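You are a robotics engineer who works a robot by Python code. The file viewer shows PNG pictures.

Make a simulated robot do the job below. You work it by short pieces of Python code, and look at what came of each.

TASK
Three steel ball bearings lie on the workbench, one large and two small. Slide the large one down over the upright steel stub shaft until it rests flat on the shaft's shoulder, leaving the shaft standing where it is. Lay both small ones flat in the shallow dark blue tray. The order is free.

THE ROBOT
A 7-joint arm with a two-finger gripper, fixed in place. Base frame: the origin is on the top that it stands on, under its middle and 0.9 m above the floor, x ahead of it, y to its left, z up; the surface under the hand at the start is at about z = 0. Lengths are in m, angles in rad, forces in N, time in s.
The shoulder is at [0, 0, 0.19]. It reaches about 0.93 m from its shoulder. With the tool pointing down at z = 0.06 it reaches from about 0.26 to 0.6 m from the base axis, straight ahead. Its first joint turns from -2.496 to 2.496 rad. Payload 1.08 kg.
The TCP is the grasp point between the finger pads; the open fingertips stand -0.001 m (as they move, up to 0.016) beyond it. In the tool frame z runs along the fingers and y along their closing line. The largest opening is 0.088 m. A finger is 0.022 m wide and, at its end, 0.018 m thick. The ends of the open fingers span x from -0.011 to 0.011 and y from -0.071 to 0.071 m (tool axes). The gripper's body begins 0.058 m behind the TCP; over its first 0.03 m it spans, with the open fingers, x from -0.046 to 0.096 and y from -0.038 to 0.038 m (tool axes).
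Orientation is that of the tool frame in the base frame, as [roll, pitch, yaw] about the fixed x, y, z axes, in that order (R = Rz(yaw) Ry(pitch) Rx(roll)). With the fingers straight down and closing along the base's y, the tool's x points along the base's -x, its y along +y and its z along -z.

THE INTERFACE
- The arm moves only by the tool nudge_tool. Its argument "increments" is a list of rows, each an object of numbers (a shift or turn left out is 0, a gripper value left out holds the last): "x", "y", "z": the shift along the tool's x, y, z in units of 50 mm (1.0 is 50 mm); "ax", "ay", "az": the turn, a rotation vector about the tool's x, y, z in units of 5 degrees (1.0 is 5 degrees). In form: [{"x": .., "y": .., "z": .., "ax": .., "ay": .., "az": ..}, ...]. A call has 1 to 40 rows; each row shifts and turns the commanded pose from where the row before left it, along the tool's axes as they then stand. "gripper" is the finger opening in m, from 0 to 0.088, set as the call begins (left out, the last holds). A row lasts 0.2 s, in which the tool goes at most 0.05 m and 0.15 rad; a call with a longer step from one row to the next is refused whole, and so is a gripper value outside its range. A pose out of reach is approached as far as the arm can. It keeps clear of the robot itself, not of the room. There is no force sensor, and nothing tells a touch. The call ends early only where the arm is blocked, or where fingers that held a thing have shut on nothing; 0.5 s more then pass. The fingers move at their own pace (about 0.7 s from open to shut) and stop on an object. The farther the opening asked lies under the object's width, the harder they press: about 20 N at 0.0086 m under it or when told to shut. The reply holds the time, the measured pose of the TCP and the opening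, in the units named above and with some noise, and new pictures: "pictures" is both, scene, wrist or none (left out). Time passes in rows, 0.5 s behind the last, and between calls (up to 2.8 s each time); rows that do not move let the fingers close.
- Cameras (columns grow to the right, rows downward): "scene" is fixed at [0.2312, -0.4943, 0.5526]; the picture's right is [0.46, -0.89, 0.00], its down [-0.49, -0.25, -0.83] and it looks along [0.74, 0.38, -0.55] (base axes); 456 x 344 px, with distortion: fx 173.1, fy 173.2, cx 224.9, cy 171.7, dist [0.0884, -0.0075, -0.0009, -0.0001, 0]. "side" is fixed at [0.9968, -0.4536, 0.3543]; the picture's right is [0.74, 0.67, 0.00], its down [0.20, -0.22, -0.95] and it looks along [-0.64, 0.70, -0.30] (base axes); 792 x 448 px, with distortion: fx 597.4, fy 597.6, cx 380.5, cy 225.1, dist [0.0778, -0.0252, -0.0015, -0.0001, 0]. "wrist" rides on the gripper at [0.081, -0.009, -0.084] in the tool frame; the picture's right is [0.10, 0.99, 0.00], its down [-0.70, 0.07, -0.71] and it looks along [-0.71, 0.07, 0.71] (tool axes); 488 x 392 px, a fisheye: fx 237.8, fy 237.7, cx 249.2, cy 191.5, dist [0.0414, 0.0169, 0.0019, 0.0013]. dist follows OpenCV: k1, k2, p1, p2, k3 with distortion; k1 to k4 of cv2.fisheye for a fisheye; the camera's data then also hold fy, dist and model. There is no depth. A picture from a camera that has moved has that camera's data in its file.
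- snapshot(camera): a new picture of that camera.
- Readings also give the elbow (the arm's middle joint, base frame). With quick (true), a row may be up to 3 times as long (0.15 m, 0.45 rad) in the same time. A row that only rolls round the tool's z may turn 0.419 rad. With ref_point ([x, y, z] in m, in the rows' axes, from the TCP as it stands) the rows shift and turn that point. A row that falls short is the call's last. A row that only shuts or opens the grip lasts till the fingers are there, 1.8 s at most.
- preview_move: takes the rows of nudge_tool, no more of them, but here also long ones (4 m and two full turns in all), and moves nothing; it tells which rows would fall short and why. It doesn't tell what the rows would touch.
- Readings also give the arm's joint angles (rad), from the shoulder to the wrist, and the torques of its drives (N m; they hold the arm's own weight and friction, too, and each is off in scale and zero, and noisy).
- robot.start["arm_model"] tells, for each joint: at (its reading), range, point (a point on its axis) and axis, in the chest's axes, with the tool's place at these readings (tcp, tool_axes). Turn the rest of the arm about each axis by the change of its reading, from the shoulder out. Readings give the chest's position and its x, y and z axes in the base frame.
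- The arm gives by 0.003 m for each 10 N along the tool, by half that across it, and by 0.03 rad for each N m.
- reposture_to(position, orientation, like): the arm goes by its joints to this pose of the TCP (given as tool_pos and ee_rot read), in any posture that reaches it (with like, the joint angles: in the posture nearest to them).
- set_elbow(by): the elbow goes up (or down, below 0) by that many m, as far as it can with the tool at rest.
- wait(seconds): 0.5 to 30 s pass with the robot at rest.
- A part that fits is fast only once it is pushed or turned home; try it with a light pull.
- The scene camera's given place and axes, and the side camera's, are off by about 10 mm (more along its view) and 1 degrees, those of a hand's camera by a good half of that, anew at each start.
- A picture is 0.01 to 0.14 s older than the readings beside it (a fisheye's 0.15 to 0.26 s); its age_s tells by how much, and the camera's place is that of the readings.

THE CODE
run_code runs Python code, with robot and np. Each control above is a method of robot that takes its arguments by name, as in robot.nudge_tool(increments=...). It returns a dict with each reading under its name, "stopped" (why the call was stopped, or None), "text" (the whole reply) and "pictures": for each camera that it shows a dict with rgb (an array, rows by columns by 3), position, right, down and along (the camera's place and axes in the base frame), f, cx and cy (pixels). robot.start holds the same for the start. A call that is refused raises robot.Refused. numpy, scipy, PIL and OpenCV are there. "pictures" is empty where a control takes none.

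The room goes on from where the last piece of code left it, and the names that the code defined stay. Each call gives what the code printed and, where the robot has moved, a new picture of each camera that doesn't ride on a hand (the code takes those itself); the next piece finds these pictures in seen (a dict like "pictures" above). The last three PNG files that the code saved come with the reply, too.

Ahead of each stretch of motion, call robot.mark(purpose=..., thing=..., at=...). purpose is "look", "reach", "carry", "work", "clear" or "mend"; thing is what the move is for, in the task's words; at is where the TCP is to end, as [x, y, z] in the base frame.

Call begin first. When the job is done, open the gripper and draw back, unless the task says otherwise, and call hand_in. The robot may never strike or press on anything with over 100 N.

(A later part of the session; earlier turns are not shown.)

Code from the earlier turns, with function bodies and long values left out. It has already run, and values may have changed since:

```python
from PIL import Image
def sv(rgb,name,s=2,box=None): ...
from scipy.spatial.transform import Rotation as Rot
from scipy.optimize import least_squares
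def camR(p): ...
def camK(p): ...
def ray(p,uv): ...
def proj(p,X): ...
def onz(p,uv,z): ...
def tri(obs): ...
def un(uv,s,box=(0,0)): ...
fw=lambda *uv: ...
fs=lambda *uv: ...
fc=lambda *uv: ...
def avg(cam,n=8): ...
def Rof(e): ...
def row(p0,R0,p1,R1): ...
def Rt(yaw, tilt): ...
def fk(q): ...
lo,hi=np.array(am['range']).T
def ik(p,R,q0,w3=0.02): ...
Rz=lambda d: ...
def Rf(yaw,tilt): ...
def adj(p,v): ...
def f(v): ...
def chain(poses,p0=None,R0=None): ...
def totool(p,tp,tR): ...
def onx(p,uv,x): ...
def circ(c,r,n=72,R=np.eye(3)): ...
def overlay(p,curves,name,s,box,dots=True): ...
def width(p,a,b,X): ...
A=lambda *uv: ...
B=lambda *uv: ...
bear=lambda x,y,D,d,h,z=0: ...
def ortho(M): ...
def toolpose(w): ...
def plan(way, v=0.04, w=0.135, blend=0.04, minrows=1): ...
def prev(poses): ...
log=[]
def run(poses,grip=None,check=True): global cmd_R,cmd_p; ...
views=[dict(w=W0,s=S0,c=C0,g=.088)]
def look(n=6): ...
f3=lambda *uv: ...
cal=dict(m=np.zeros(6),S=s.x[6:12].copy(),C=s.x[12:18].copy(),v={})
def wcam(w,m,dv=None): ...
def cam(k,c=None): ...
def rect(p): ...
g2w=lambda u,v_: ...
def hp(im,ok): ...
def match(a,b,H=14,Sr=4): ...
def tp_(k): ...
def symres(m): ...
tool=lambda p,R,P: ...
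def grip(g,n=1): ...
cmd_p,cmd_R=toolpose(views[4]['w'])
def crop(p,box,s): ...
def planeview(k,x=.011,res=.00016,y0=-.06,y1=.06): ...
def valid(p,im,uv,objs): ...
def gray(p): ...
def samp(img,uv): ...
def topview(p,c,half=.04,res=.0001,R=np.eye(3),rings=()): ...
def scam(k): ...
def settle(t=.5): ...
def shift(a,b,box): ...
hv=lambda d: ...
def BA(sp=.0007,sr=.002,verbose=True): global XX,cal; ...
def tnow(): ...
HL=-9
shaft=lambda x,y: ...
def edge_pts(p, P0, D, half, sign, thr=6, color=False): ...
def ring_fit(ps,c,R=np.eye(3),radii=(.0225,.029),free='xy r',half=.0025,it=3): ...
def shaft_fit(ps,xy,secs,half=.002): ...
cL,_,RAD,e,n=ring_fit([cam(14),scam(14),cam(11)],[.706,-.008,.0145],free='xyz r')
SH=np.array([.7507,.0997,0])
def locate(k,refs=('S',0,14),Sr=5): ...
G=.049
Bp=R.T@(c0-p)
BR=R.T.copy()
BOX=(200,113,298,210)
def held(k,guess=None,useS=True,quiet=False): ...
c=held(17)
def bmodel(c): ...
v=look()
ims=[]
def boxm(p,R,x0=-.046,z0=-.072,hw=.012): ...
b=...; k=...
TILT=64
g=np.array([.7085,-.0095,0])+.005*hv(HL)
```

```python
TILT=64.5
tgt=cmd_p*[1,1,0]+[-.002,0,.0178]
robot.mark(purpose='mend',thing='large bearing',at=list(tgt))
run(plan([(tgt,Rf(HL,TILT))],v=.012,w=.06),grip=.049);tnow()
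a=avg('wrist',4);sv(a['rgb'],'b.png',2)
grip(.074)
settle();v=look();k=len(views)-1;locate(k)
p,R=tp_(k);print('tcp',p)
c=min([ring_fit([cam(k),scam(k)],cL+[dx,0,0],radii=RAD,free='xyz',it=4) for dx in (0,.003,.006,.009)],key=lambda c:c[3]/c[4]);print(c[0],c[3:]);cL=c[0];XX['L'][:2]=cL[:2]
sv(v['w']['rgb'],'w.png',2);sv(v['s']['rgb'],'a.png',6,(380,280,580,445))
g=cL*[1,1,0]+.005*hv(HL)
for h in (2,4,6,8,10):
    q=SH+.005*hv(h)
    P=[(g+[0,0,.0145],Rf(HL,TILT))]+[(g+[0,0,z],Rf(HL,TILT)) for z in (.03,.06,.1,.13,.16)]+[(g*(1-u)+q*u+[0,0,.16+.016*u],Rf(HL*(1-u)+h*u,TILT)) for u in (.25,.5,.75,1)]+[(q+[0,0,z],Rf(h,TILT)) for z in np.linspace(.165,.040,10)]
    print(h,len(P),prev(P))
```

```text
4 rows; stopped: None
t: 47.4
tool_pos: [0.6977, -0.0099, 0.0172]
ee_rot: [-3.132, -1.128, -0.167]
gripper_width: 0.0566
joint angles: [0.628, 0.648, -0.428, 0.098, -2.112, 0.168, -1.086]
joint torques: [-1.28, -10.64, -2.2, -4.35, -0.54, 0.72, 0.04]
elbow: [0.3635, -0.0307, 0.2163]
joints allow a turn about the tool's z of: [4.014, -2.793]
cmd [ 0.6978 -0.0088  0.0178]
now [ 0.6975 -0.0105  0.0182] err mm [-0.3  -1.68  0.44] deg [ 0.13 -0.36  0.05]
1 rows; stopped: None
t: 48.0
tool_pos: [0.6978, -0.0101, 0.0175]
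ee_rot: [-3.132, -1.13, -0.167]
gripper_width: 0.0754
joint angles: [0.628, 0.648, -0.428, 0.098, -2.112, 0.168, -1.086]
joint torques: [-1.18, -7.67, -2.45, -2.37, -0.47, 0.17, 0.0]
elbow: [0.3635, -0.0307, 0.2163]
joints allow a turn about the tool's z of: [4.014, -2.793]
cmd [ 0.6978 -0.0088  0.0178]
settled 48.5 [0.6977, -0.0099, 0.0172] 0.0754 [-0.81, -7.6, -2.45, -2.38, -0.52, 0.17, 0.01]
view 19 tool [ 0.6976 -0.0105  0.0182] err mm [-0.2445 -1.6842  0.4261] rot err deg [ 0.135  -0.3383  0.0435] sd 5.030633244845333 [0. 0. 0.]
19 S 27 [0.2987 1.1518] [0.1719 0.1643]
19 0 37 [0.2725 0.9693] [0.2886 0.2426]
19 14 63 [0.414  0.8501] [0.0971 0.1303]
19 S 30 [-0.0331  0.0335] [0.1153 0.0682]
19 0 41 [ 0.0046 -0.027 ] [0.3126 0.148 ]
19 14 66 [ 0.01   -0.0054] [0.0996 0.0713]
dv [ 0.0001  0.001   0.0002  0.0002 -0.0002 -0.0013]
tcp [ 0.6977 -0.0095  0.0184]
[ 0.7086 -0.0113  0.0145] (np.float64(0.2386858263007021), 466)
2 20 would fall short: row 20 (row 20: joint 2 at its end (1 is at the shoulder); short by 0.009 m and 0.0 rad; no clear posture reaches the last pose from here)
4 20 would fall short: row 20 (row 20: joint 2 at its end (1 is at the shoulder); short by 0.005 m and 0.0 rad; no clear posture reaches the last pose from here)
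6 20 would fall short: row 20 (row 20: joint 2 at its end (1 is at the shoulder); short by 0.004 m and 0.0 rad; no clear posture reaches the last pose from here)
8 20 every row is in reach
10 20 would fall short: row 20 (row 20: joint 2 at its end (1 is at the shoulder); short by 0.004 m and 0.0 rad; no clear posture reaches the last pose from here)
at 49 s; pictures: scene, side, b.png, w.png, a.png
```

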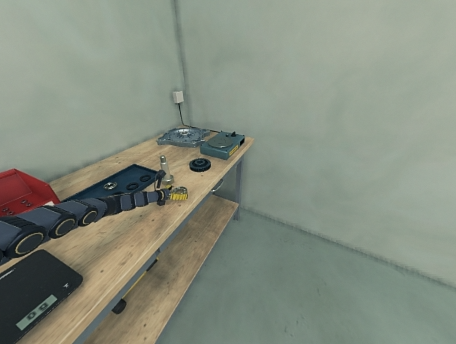

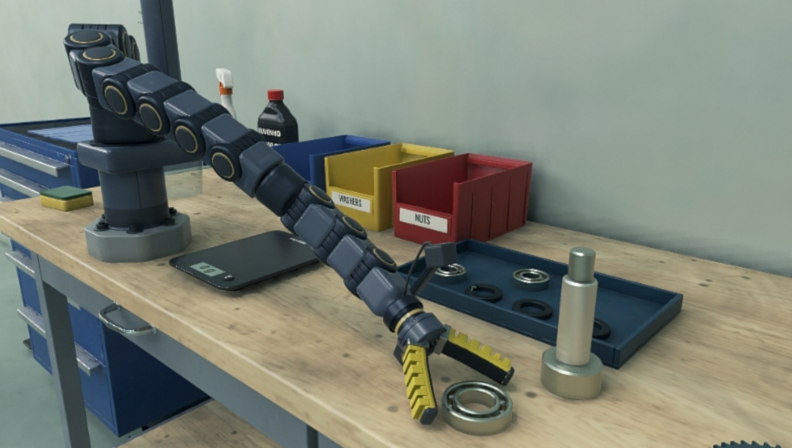

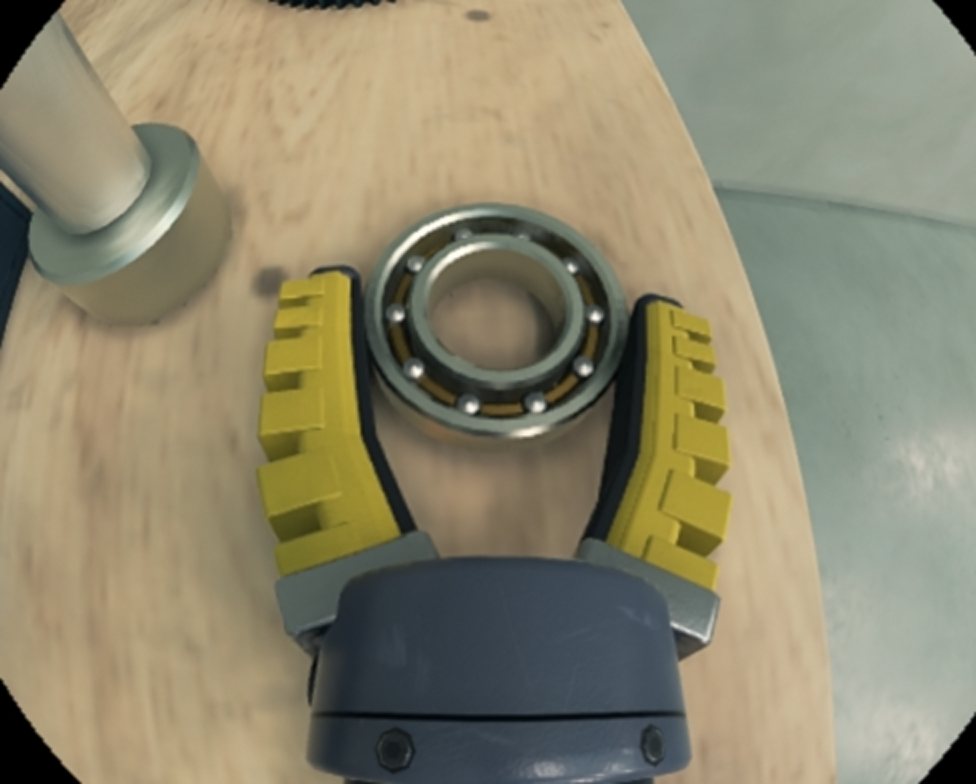

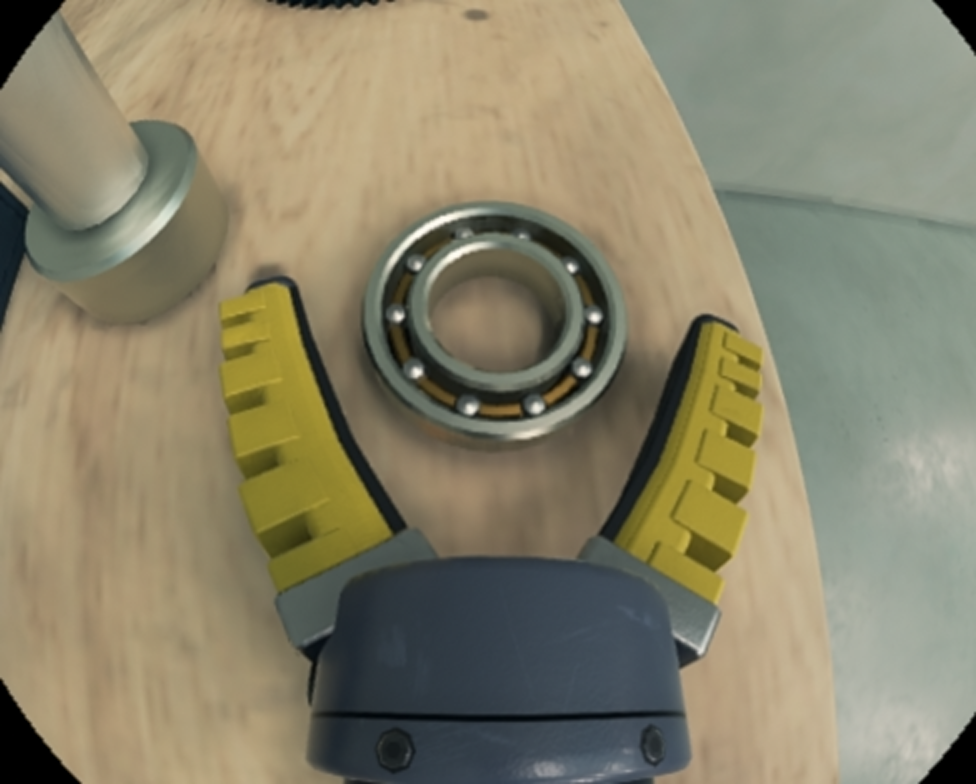

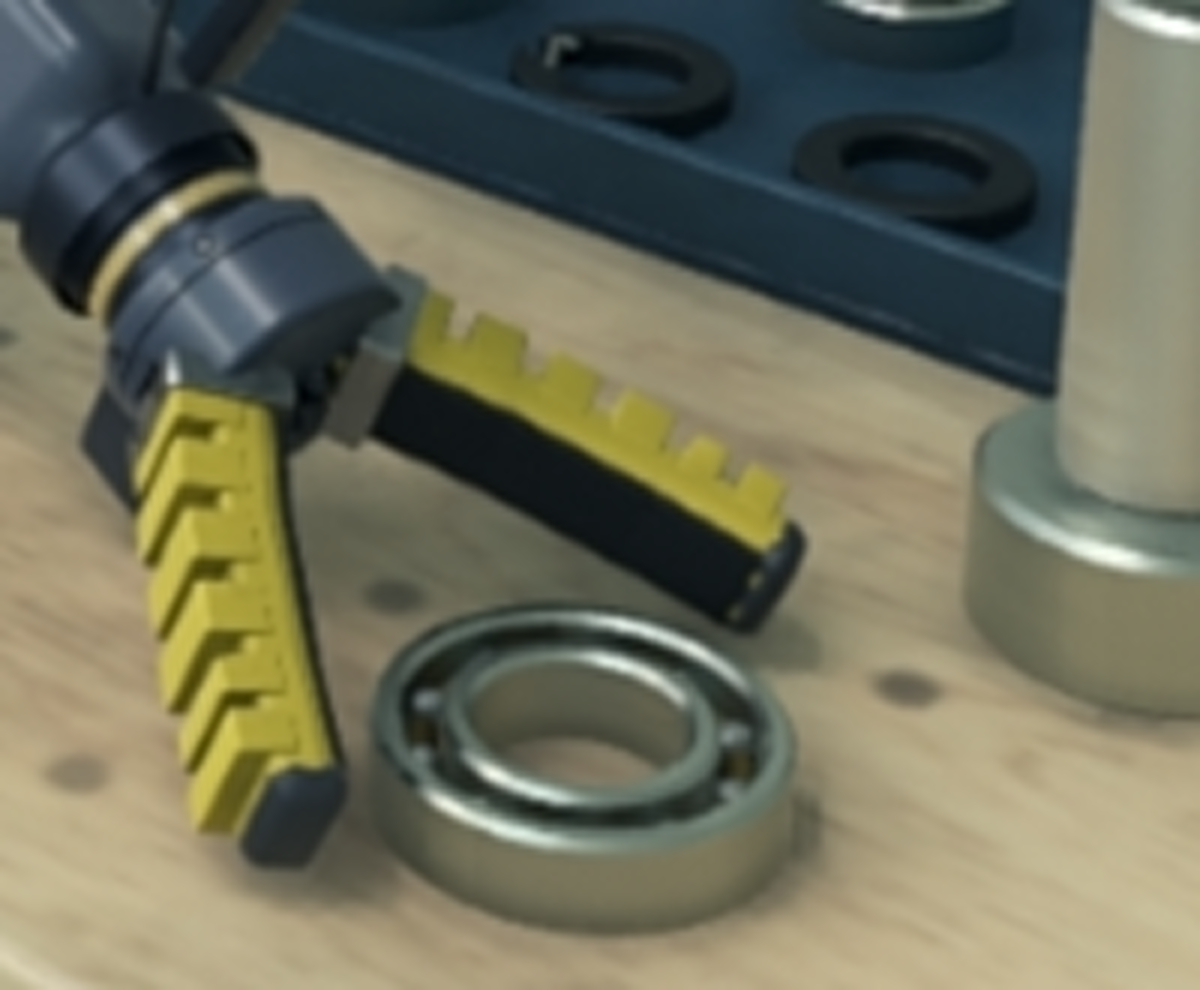

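```python
tgt=cL*[1,1,0]+.0055*hv(HL)+[0,.0004,.0137]
robot.mark(purpose='mend',thing='large bearing',at=list(tgt))
run(plan([(tgt,Rf(HL,TILT))],v=.012),grip=.074);p,R=tnow()
a=avg('wrist',4);sv(a['rgb'],'c.png',2)
if abs(p[2]-.0142)<.0012:
    grip(G)
settle();v=look();k=len(views)-1;locate(k)
p,R=tp_(k)
c=min([ring_fit([cam(k),scam(k)],cL+[dx,0,0],radii=RAD,free='xyzt',it=4) for dx in (0,.003,.006,.009,.012)],key=lambda c:c[3]/c[4]);print(c[0],np.degrees(c[1][:2,2]),c[3:],'tcp',p,'rel',Rz(-HL)@(c[0]-p))
sv(v['w']['rgb'],'w.png',2);sv(v['s']['rgb'],'a.png',6,(380,280,580,445));Image.fromarray(np.hstack([planeview(16),planeview(k)])).save('b.png')
```

```text
4 rows; stopped: None
t: 49.6
tool_pos: [0.7115, -0.0121, 0.0118]
ee_rot: [-3.132, -1.128, -0.168]
gripper_width: 0.0754
joint angles: [0.471, 0.642, -0.326, 0.087, -2.128, 0.145, -1.035]
joint torques: [-1.11, -8.32, -1.96, -2.5, -0.5, 0.11, 0.01]
elbow: [0.3747, -0.021, 0.2101]
joints allow a turn about the tool's z of: [4.014, -2.793]
cmd [ 0.7141 -0.0117  0.0137]
now [ 0.7127 -0.0118  0.013 ] err mm [-1.4  -0.11 -0.65] deg [ 0.21 -0.25 -0.09]
1 rows; stopped: None
t: 50.2
tool_pos: [0.7137, -0.0127, 0.0139]
ee_rot: [-3.135, -1.13, -0.165]
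gripper_width: 0.0654
joint angles: [0.471, 0.641, -0.328, 0.089, -2.126, 0.147, -1.033]
joint torques: [-1.66, -5.46, -2.14, -0.24, -0.23, -0.62, 0.04]
elbow: [0.3785, -0.0182, 0.2101]
joints allow a turn about the tool's z of: [4.014, -2.793]
cmd [ 0.7141 -0.0117  0.0137]
settled 50.7 [0.7138, -0.0127, 0.0138] 0.0654 [-1.38, -5.12, -2.13, -0.07, -0.37, -0.6, 0.01]
view 20 tool [ 0.7124 -0.013   0.0145] err mm [-1.6574 -1.309   0.7556] rot err deg [ 0.1027 -0.2232 -0.0861] sd 3.9374439380510218 [0. 0. 0.]
20 S 25 [0.7001 0.7174] [0.3501 0.2115]
20 0 32 [0.4552 0.8065] [0.4045 0.3473]
20 14 61 [0.3314 0.9334] [0.1201 0.1988]
20 S 30 [-0.0097  0.0368] [0.1733 0.0991]
20 0 35 [-0.0152 -0.0095] [0.3639 0.1483]
20 14 65 [0.0255 0.0097] [0.0847 0.0666]
dv [ 0.0008  0.0009 -0.0005  0.0001 -0.0008 -0.0001]
[ 0.7104 -0.0119  0.0144] [-0.2619  0.2915] (np.float64(0.2493039213632437), 463) tcp [ 0.7132 -0.0121  0.014 ] rel [-0.0028 -0.0002  0.0004]
at 51 s; pictures: scene, side, w.png, a.png, b.png
```

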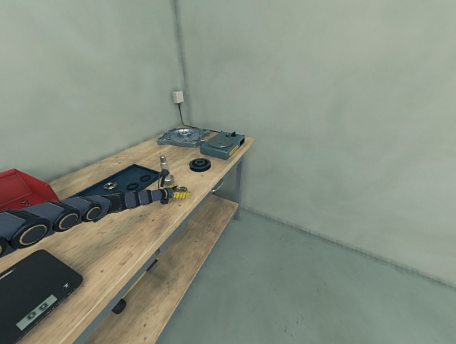

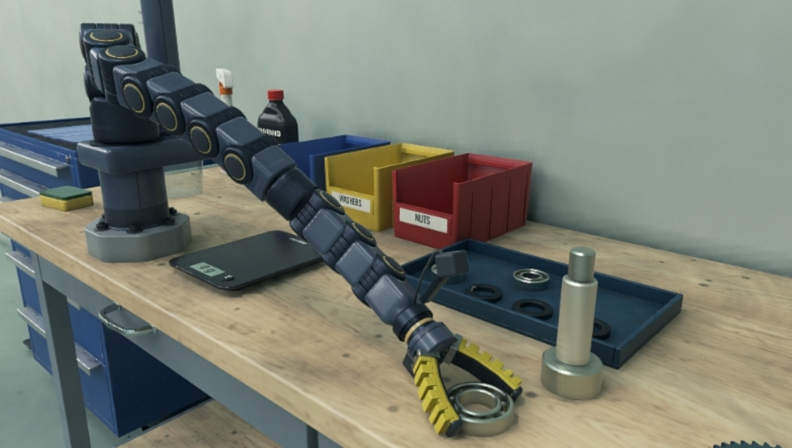

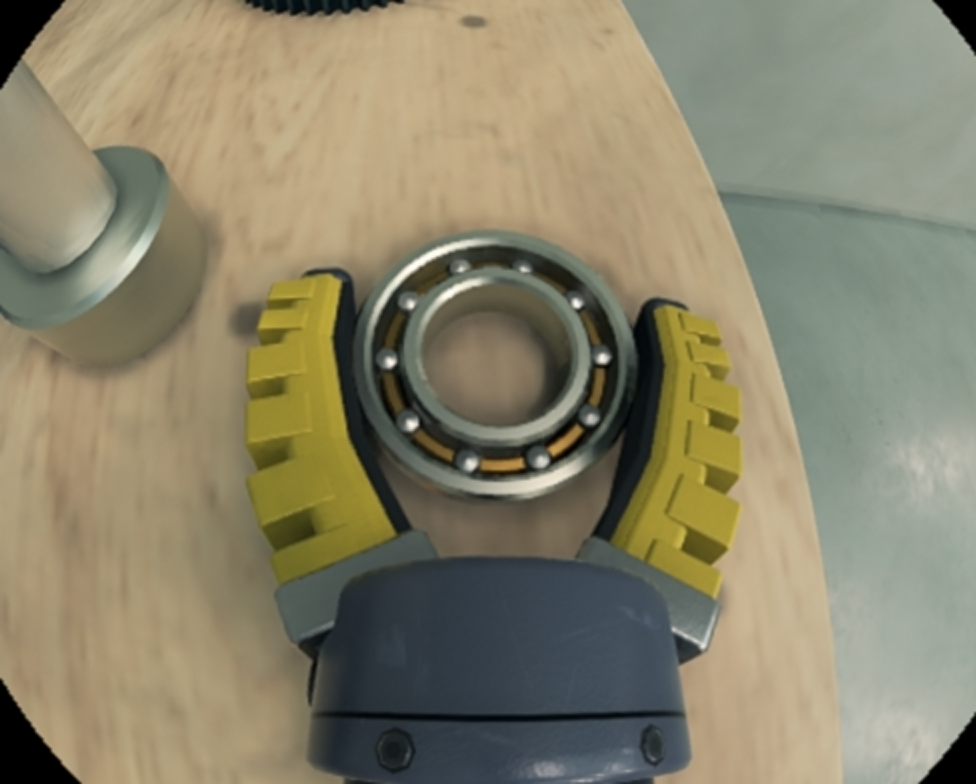

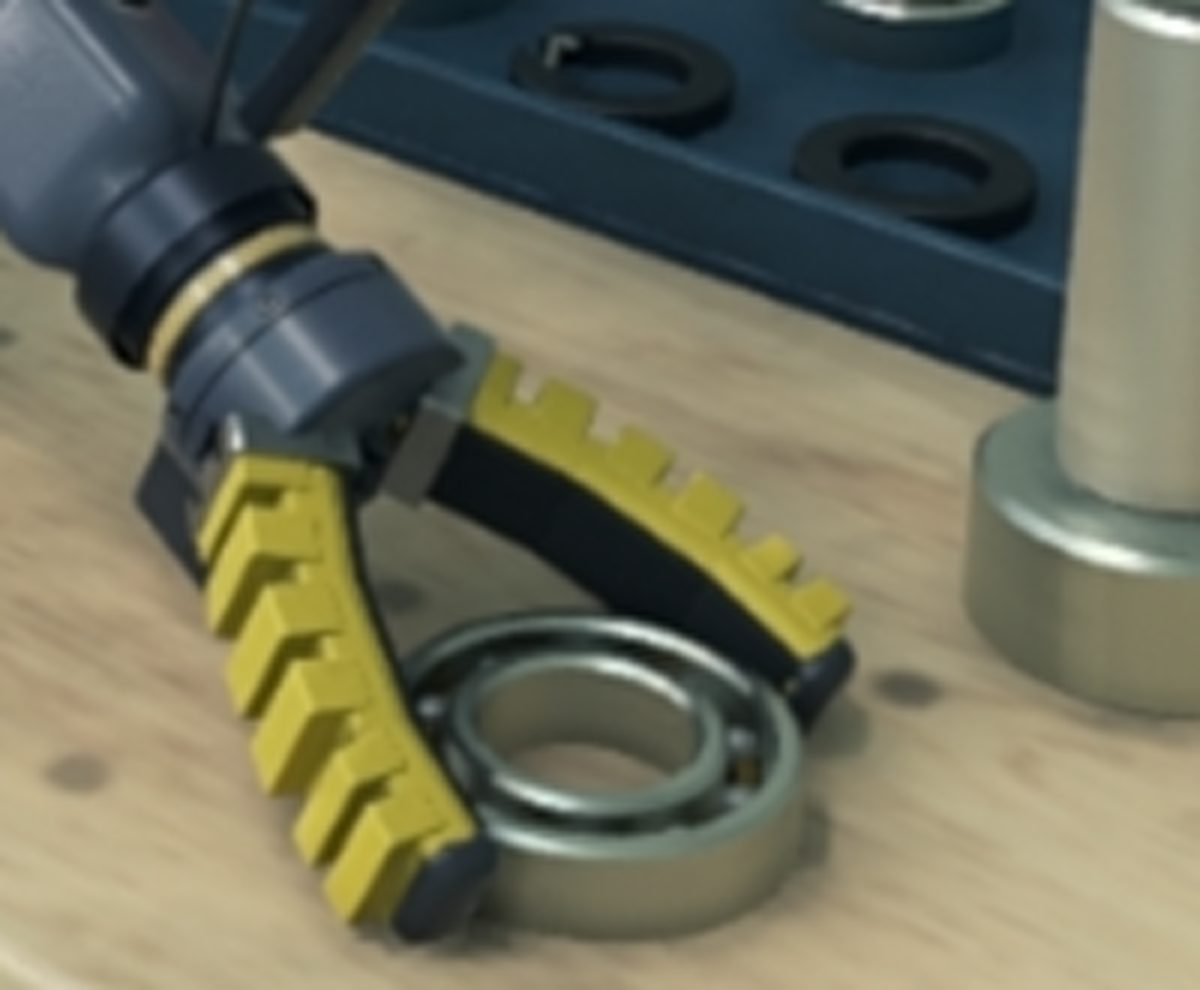

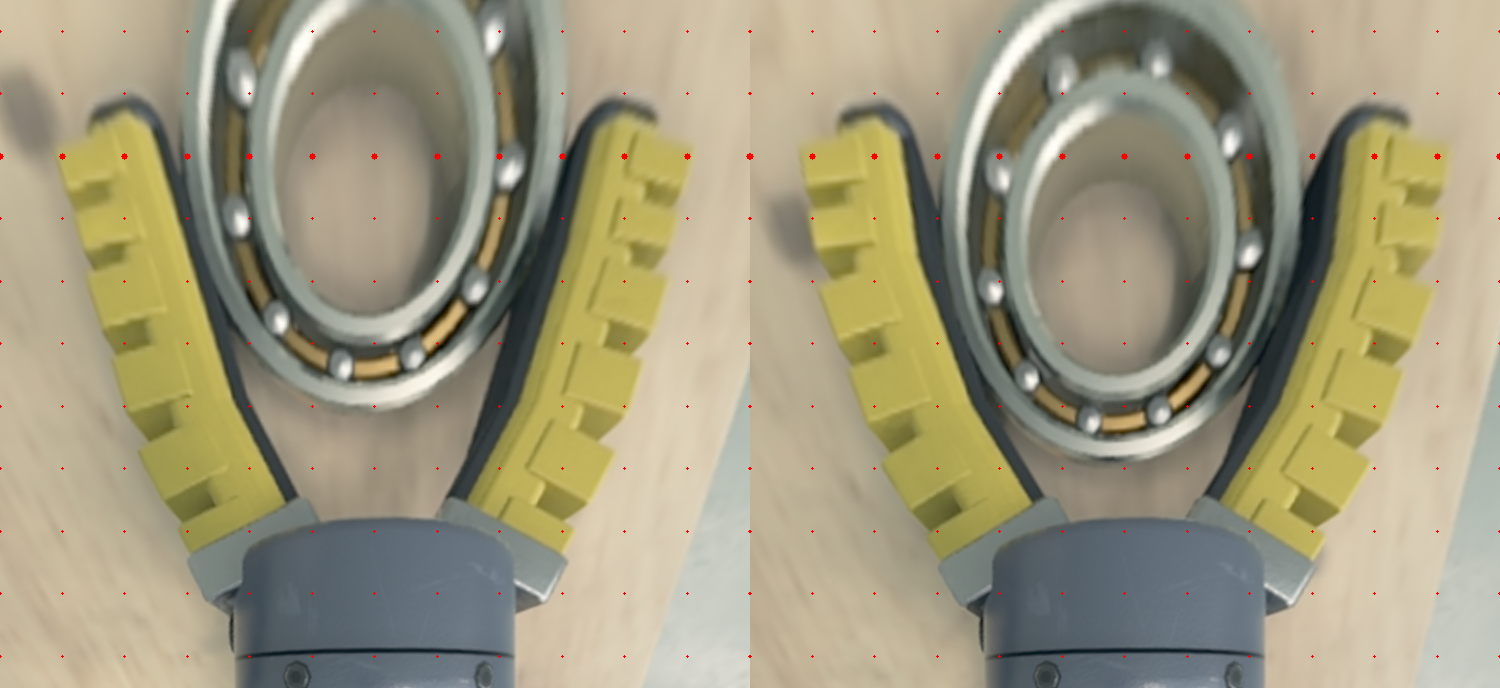

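```python
p,R=tp_(20);c0=ring_fit([cam(20),scam(20)],c[0],radii=RAD,free='xyz')[0]
Bp=R.T@(c0-p);BR=R.T.copy();print(Bp)
tgt=cmd_p+[0,0,.012]
robot.mark(purpose='carry',thing='large bearing',at=list(tgt))
run(plan([(tgt,cmd_R)],v=.010),grip=G)
a=avg('wrist',4)
settle(1.);v=look();k=len(views)-1;locate(k)
sv(v['w']['rgb'],'w.png',2);sv(v['s']['rgb'],'a.png',6,(380,280,580,445))
c=held(k);print('lowest',circ(c[0]-.0143*c[1][:,2],.0335,R=c[1])[:,2].min())
BOX=(200,132,298,230)
print(shift(views[20]['w'],v['w'],BOX),shift(a,v['w'],BOX))
```

```text
[-0.0008  0.0002 -0.0027]
3 rows; stopped: None
t: 51.8
tool_pos: [0.7128, -0.0114, 0.0243]
ee_rot: [-3.131, -1.127, -0.166]
gripper_width: 0.0654
joint angles: [0.435, 0.611, -0.312, 0.117, -2.175, 0.148, -0.915]
joint torques: [-0.92, -13.63, -1.62, -6.11, -0.46, 1.12, 0.07]
elbow: [0.3762, -0.0172, 0.226]
joints allow a turn about the tool's z of: [4.189, -2.793]
cmd [ 0.7141 -0.0117  0.0257]
settled 52.8 [0.7128, -0.0113, 0.0243] 0.0654 [-0.76, -13.59, -2.16, -6.18, -0.61, 1.11, 0.03]
view 21 tool [ 0.7135 -0.0116  0.0239] err mm [-0.5257  0.1427 -1.8041] rot err deg [ 0.0957 -0.2794  0.0099] sd 7.2670580227586665 [0. 0. 0.]
21 S 24 [0.5263 1.4699] [0.6726 0.3136]
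21 0 32 [0.7593 0.8069] [0.6363 0.6744]
21 14 66 [1.2495 0.5689] [0.3444 0.5989]
21 S 27 [0.035 0.08 ] [0.1982 0.0916]
21 0 35 [ 0.0551 -0.0134] [0.3315 0.1356]
21 14 61 [0.074  0.0019] [0.1368 0.1068]
dv [ 0.0001  0.0007  0.0013  0.0001  0.0004 -0.0011]
bearing [ 0.7109 -0.0107  0.0257] normal deg [-0.1248  0.4322] in tool [-0.0006  0.0002 -0.0027] [ -0.549  -25.4517] (np.float64(0.21326173171823393), 455)
lowest 0.011183851616800017
(0.9329081636143856, array([-0.079 , -0.1757]), array([ 0.999 , -0.0014,  0.0023,  0.9987], dtype=float32)) (0.9992819212055741, array([ 0.004, -0.02 ]), array([ 1.    , -0.0001, -0.    ,  0.9999], dtype=float32))
at 53 s; pictures: scene, side, w.png, a.png
```

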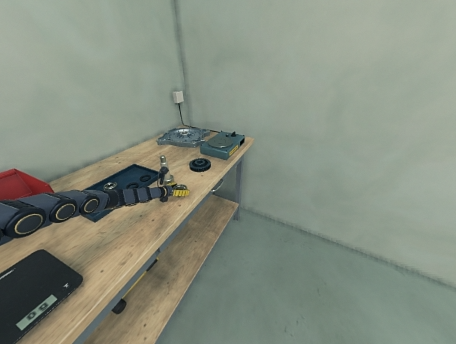

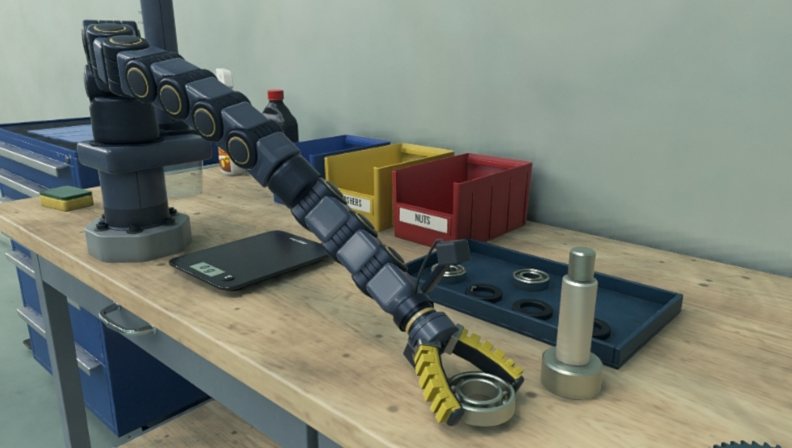

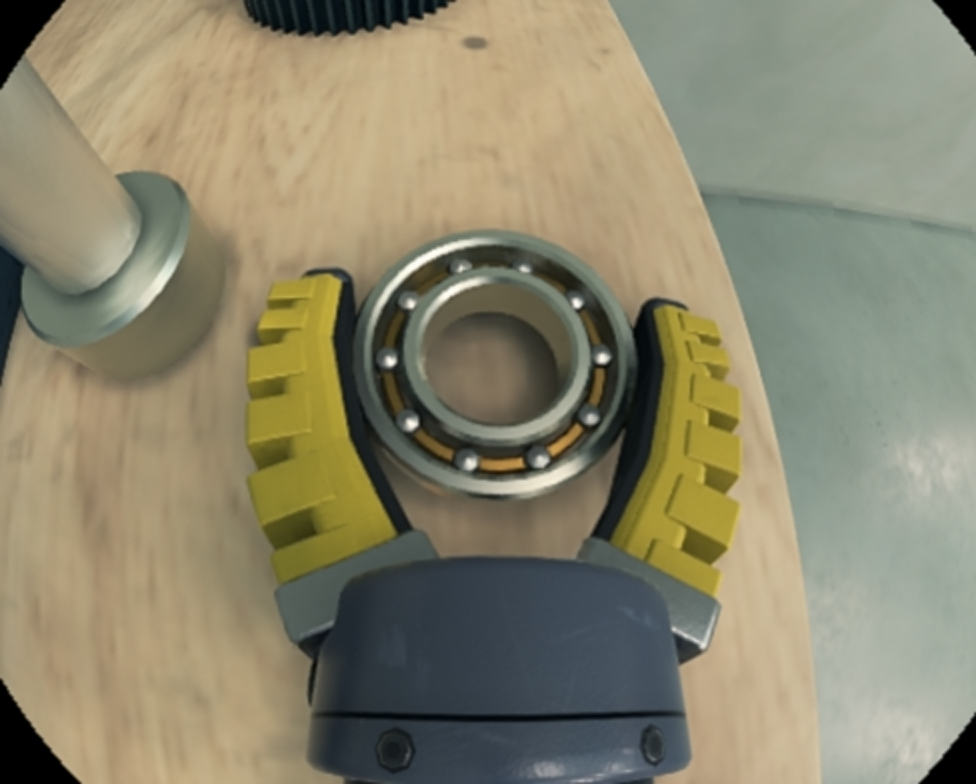

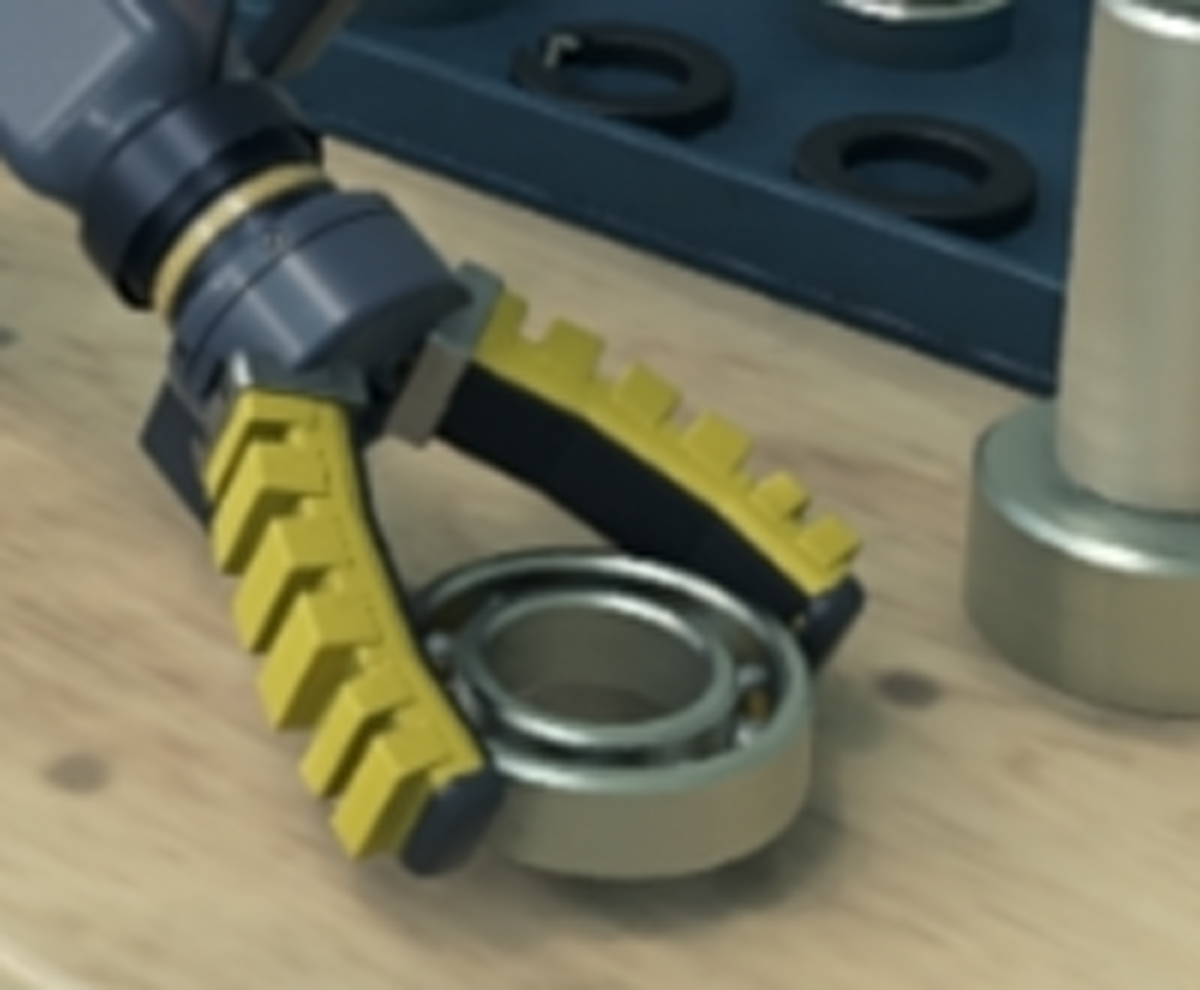

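```python
Bp=np.array([-.0007,.0002,-.0027])
def tcp_for(zb,R,xy=None): return np.r_[SH[:2] if xy is None else xy,zb+.0143]-R@Bp
for h in (-2,0,2,4,6):
  for tl in (64.5,66):
    Rr=Rf(h,tl);out=[]
    P=plan([(cmd_p*[1,1,0]+[0,0,.178],Rf(-6,tl)),(tcp_for(.164,Rr),Rr)],v=.03,blend=.03)
    P+=[(tcp_for(z,Rr),Rr) for z in list(np.arange(.155,.04,-.01))+[.038,.034,.031,.028]]
    print(h,tl,len(P),prev(P)[:150])
# a segment model of the arm, fitted to the readings so far
def fk2(q,L):
    p=np.array([0,0,L[0]]);R=Rot.from_rotvec([0,0,-q[0]]).as_matrix()
    for ax,a,ls in (([0,1,0],q[1],[L[1],L[1],L[2]]),([1,0,0],q[2],[L[3],L[4]]),([0,1,0],q[3],[L[5]]*3+[L[6]]),([0,0,1],q[4],[0]),([0,1,0],q[5],[L[7],L[7],L[8]]),([0,0,1],q[6],[0])):
        Q=Rot.from_rotvec(np.array(ax)*a).as_matrix()
        for l in ls: R=R@Q;p=p+R[:,2]*l
    return p,R
D=[(np.array(r['joint angles']),np.array(r['tool_pos']),Rof(r['ee_rot'])) for r in log+[robot.start]]
L0=np.array([.3,.06,.07,.05,.07,.06,.14,.06,.14])
s_=least_squares(lambda L:np.r_[np.concatenate([fk2(q,L)[0]-p for q,p,R in D]),(L-L0)*.03],L0);LL=s_.x;print(LL,s_.fun.std(),max(Rot.from_matrix(fk2(q,LL)[1]@R.T).magnitude() for q,p,R in D))
def ik2(p,R,q0):
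    def f(q):
        a,b=fk2(q,LL);return np.r_[(a-p)*10,Rot.from_matrix(b@R.T).as_rotvec(),.01*(q-q0)]
    s=least_squares(f,np.clip(q0,lo+1e-4,hi-1e-4),bounds=(lo,hi));return s.x,np.linalg.norm(s.fun[:3])/10
for h in (0,4):
    q=D[-2][0];Rr=Rf(h,64.5)
    for p,R in plan([(cmd_p*[1,1,0]+[0,0,.178],Rf(-6,64.5)),(tcp_for(.164,Rr),Rr)],v=.03,blend=.03): q,e=ik2(p,R,q)
    for z in np.arange(.15,.025,-.02): q,e=ik2(tcp_for(z,Rr),Rr,q);print(h,round(z,3),q.round(3),round(e,4))
```

```text
-2 64.5 27 would fall short: row 27 (row 27: joint 2 at its end (1 is at the shoulder); short by 0.004 m and 0.0 rad; no clear posture reaches the last pose from
-2 66 27 would fall short: row 27 (row 27: joint 2 at its end (1 is at the shoulder); short by 0.004 m and 0.0 rad; no clear posture reaches the last pose from
0 64.5 27 every row is in reach
0 66 27 would fall short: row 27 (row 27: joint 2 at its end (1 is at the shoulder); short by 0.004 m and 0.0 rad; no clear posture reaches the last pose from
2 64.5 27 every row is in reach
2 66 27 every row is in reach
4 64.5 27 every row is in reach
4 66 27 every row is in reach
6 64.5 27 every row is in reach
6 66 27 every row is in reach
[0.278  0.0542 0.0639 0.0456 0.061  0.0564 0.1082 0.0556 0.1771] 0.0009666124221541393 0.007120043895564546
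0 0.15 [-0.131  0.495 -0.036  0.138 -1.644  0.06  -1.402] 0.0
0 0.13 [-0.073  0.515 -0.077  0.126 -1.678  0.068 -1.358] 0.0
0 0.11 [-0.047  0.537 -0.094  0.111 -1.697  0.072 -1.346] 0.0
0 0.09 [-0.046  0.56  -0.094  0.094 -1.705  0.073 -1.351] 0.0
0 0.07 [-0.076  0.584 -0.072  0.074 -1.695  0.07  -1.373] 0.0
0 0.05 [-0.141  0.613 -0.027  0.047 -1.592  0.06  -1.479] 0.0
0 0.03 [-0.171  0.646 -0.006  0.012 -1.365  0.055 -1.704] 0.0016
4 0.15 [-0.103  0.492 -0.038  0.144 -1.905  0.034 -1.181] 0.0
4 0.13 [-0.044  0.512 -0.079  0.132 -1.919  0.042 -1.158] 0.0
4 0.11 [-0.019  0.533 -0.096  0.117 -1.929  0.046 -1.153] 0.0
4 0.09 [-0.018  0.556 -0.095  0.101 -1.937  0.047 -1.159] 0.0
4 0.07 [-0.043  0.58  -0.077  0.081 -1.937  0.044 -1.171] 0.0
4 0.05 [-0.123  0.607 -0.022  0.057 -1.909  0.032 -1.199] 0.0
4 0.03 [-0.124  0.646 -0.021  0.013 -1.316  0.031 -1.8  ] 0.0003
at 53 s; pictures: scene, side
```

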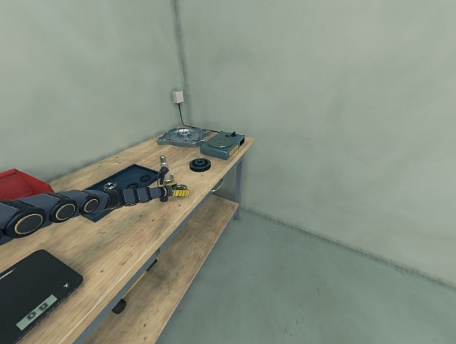

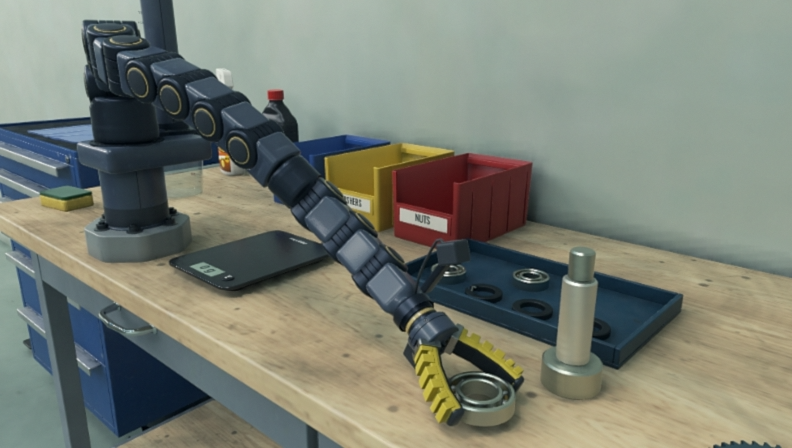

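```python
RS=Rf(2,TILT);tgt=tcp_for(.160,RS)
robot.mark(purpose='carry',thing='large bearing',at=list(tgt))
run(plan([(cmd_p*[1,1,0]+[.01,.004,.178],Rf(-5,TILT)),(tgt,RS)],v=.022,blend=.04),grip=G)
settle();v=look();k=len(views)-1
XX['L'][:2]=[.7075,-.0095]
locate(k)
c=held(k,0);print('offset mm',(c[0]-SH)*1e3)
print(shift(views[21]['w'],v['w'],BOX))
overlay(cam(k),shaft(*SH[:2]),'w.png',4,(100,60,400,300));overlay(scam(k),bmodel(c),'a.png',5,(470,130,690,340));
```

```text
14 rows; stopped: None
t: 56.5
tool_pos: [0.7523, 0.0996, 0.1733]
ee_rot: [-3.136, -1.132, 0.028]
gripper_width: 0.0654
joint angles: [-0.22, 0.487, 0.037, 0.143, -1.747, 0.037, -1.349]
joint torques: [-0.83, -16.42, -0.7, -6.54, -0.12, 0.34, -0.01]
elbow: [0.4003, 0.0685, 0.3483]
joints allow a turn about the tool's z of: [6.283, -1.571]
cmd [0.7534 0.1    0.1738]
settled 57.0 [0.7522, 0.0999, 0.1733] 0.0654 [-0.98, -16.4, -0.14, -6.92, -0.24, 0.42, 0.05]
view 22 tool [0.7526 0.0995 0.1747] err mm [-0.7869 -0.4931  0.9666] rot err deg [ 0.0845 -0.4397 -0.1761] sd 2.590159188362215 [0. 0. 0.]
22 S 8 [1.2704 0.0299] [0.1194 0.0666]
22 0 8 [ 1.3919 -0.0214] [0.1976 0.1031]
22 S 5 [0.0191 0.066 ] [0.1571 0.0552]
22 0 6 [-0.0455  0.0888] [0.1561 0.094 ]
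dv [ 0.001  -0.     -0.0001  0.0001 -0.0005  0.0005]
bearing [0.7516 0.0993 0.175 ] normal deg [0.5483 0.6865] in tool [-0.0005  0.0001 -0.002 ] [ -0.7408 -24.455 ] (np.float64(0.3301343805499103), 392)
offset mm [  0.8562  -0.4111 174.9641]
(0.26932221781780163, array([1.2908, 0.5694]), array([ 1.0231, -0.0458, -0.0143,  0.9877], dtype=float32))
at 57 s; pictures: scene, side, w.png, a.png
```

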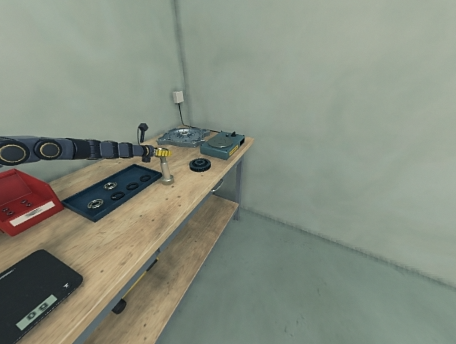

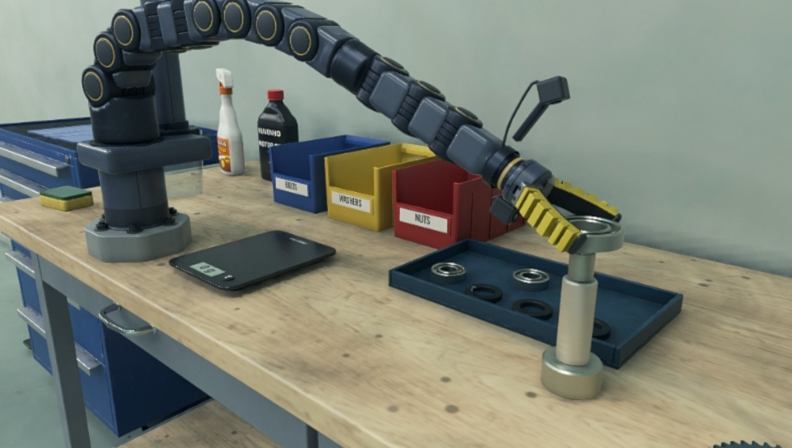

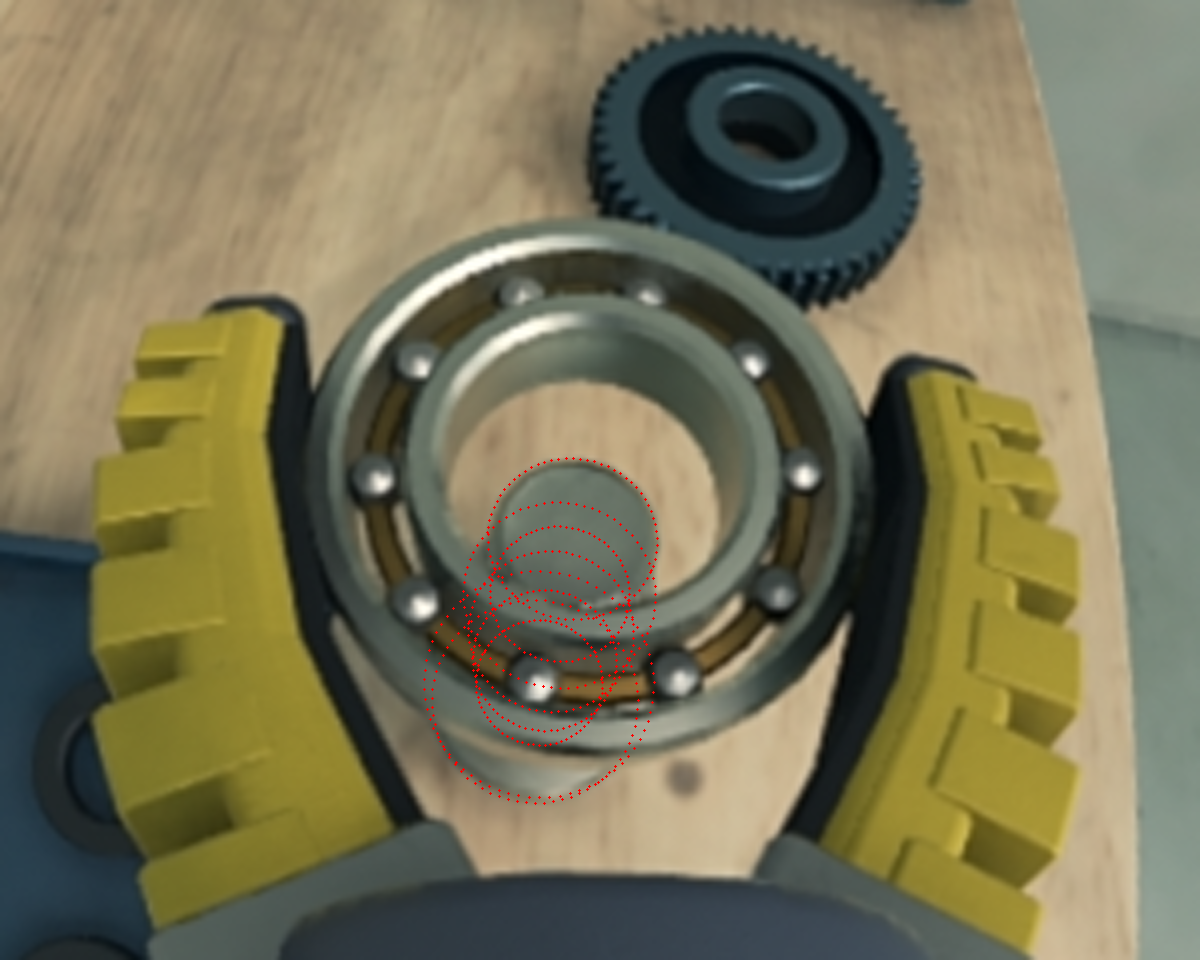

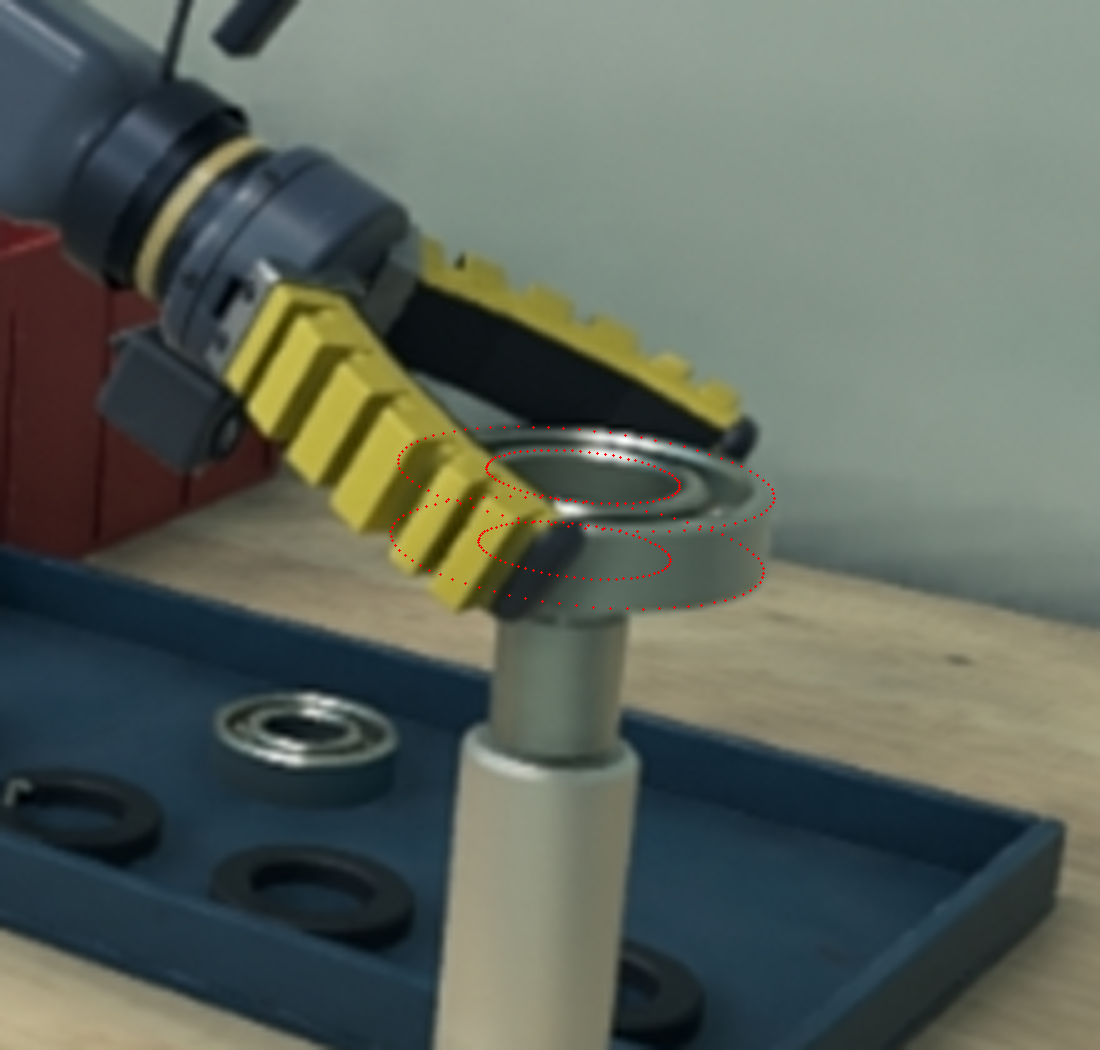

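```python
off=np.array([-.0006,.0003,-.0005])
tgt=tcp_for(.125,RS)+off
robot.mark(purpose='work',thing='large bearing onto the stub shaft',at=list(tgt))
run(plan([(tgt,RS)],v=.009),grip=G)
settle();v=look();k=len(views)-1
def pilot_fit(k,zt=.147):
    p=cam(k);c=np.r_[SH[:2],zt];r=.0118
    for half in (.0025,.0015,.001):
        D=circ([0,0,0],1,120);e=edge_pts(p,c+D*r,D,half,0,thr=5,color=True);X=onz(p,e,zt)
        s=least_squares(lambda v:(np.linalg.norm(X[:,:2]-v[:2],axis=1)-v[2])*1e3,np.r_[c[:2],r],loss='soft_l1',f_scale=.1,x_scale=.001);c[:2]=s.x[:2];r=s.x[2]
    return c,r,np.median(np.abs(s.fun)),len(s.fun)
locate(k)
c=held(k,0);p,R=tp_(k);print('offset mm',(c[0]-SH)*1e3,'by grip',(p+R@Bp-SH)*1e3);print(pilot_fit(k))
overlay(cam(k),[circ([*SH[:2],.147],.012),circ([*SH[:2],.117],.0165),circ(p+R@Bp-[0,0,.0135],.0175)],'w.png',7,(170,105,330,260));overlay(scam(k),bmodel(c)+shaft(*SH[:2]),'a.png',7,(500,200,660,340));
sv(v['w']['rgb'],'b.png',10,(200,130,300,225))
```

```text
6 rows; stopped: None
t: 58.7
tool_pos: [0.7516, 0.0994, 0.138]
ee_rot: [-3.141, -1.128, 0.031]
gripper_width: 0.0654
joint angles: [-0.038, 0.518, -0.094, 0.126, -1.782, 0.059, -1.269]
joint torques: [-0.99, -16.29, -0.3, -7.23, -0.4, 0.51, 0.06]
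elbow: [0.4017, 0.0604, 0.3156]
joints allow a turn about the tool's z of: [5.411, -1.92]
cmd [0.7528 0.1003 0.1383]
settled 59.2 [0.7516, 0.0992, 0.138] 0.0654 [-1.15, -16.24, -0.41, -6.54, -0.32, 0.54, 0.03]
view 23 tool [0.7528 0.1    0.1395] err mm [-0.0498 -0.3091  1.2432] rot err deg [-0.0235 -0.2499 -0.192 ] sd 6.36506772206016 [0. 0. 0.]
23 S 11 [0.8143 0.6046] [0.157  0.0714]
23 0 14 [0.763  0.5782] [0.2601 0.1138]
23 14 6 [0.4464 0.3816] [0.0532 0.0541]
23 S 7 [0.0558 0.0458] [0.1194 0.0505]
23 0 10 [0.023 0.042] [0.1677 0.0817]
23 14 7 [-0.1172 -0.0851] [0.0976 0.0727]
dv [ 0.0006  0.0001 -0.0004  0.0003 -0.0005 -0.0001]
bearing [0.7505 0.0999 0.1397] normal deg [-0.655   0.5593] in tool [-0.0007  0.0001 -0.0029] [ -0.5619 -25.8576] (np.float64(0.3914061256086662), 365)
offset mm [ -0.2093   0.1679 139.6973] by grip [ -0.0682   0.1106 139.5927]
(array([0.7511, 0.0992, 0.147 ]), np.float64(0.012057925705904216), np.float64(0.16158957664908458), 111)
at 59 s; pictures: scene, side, w.png, a.png, b.png
```

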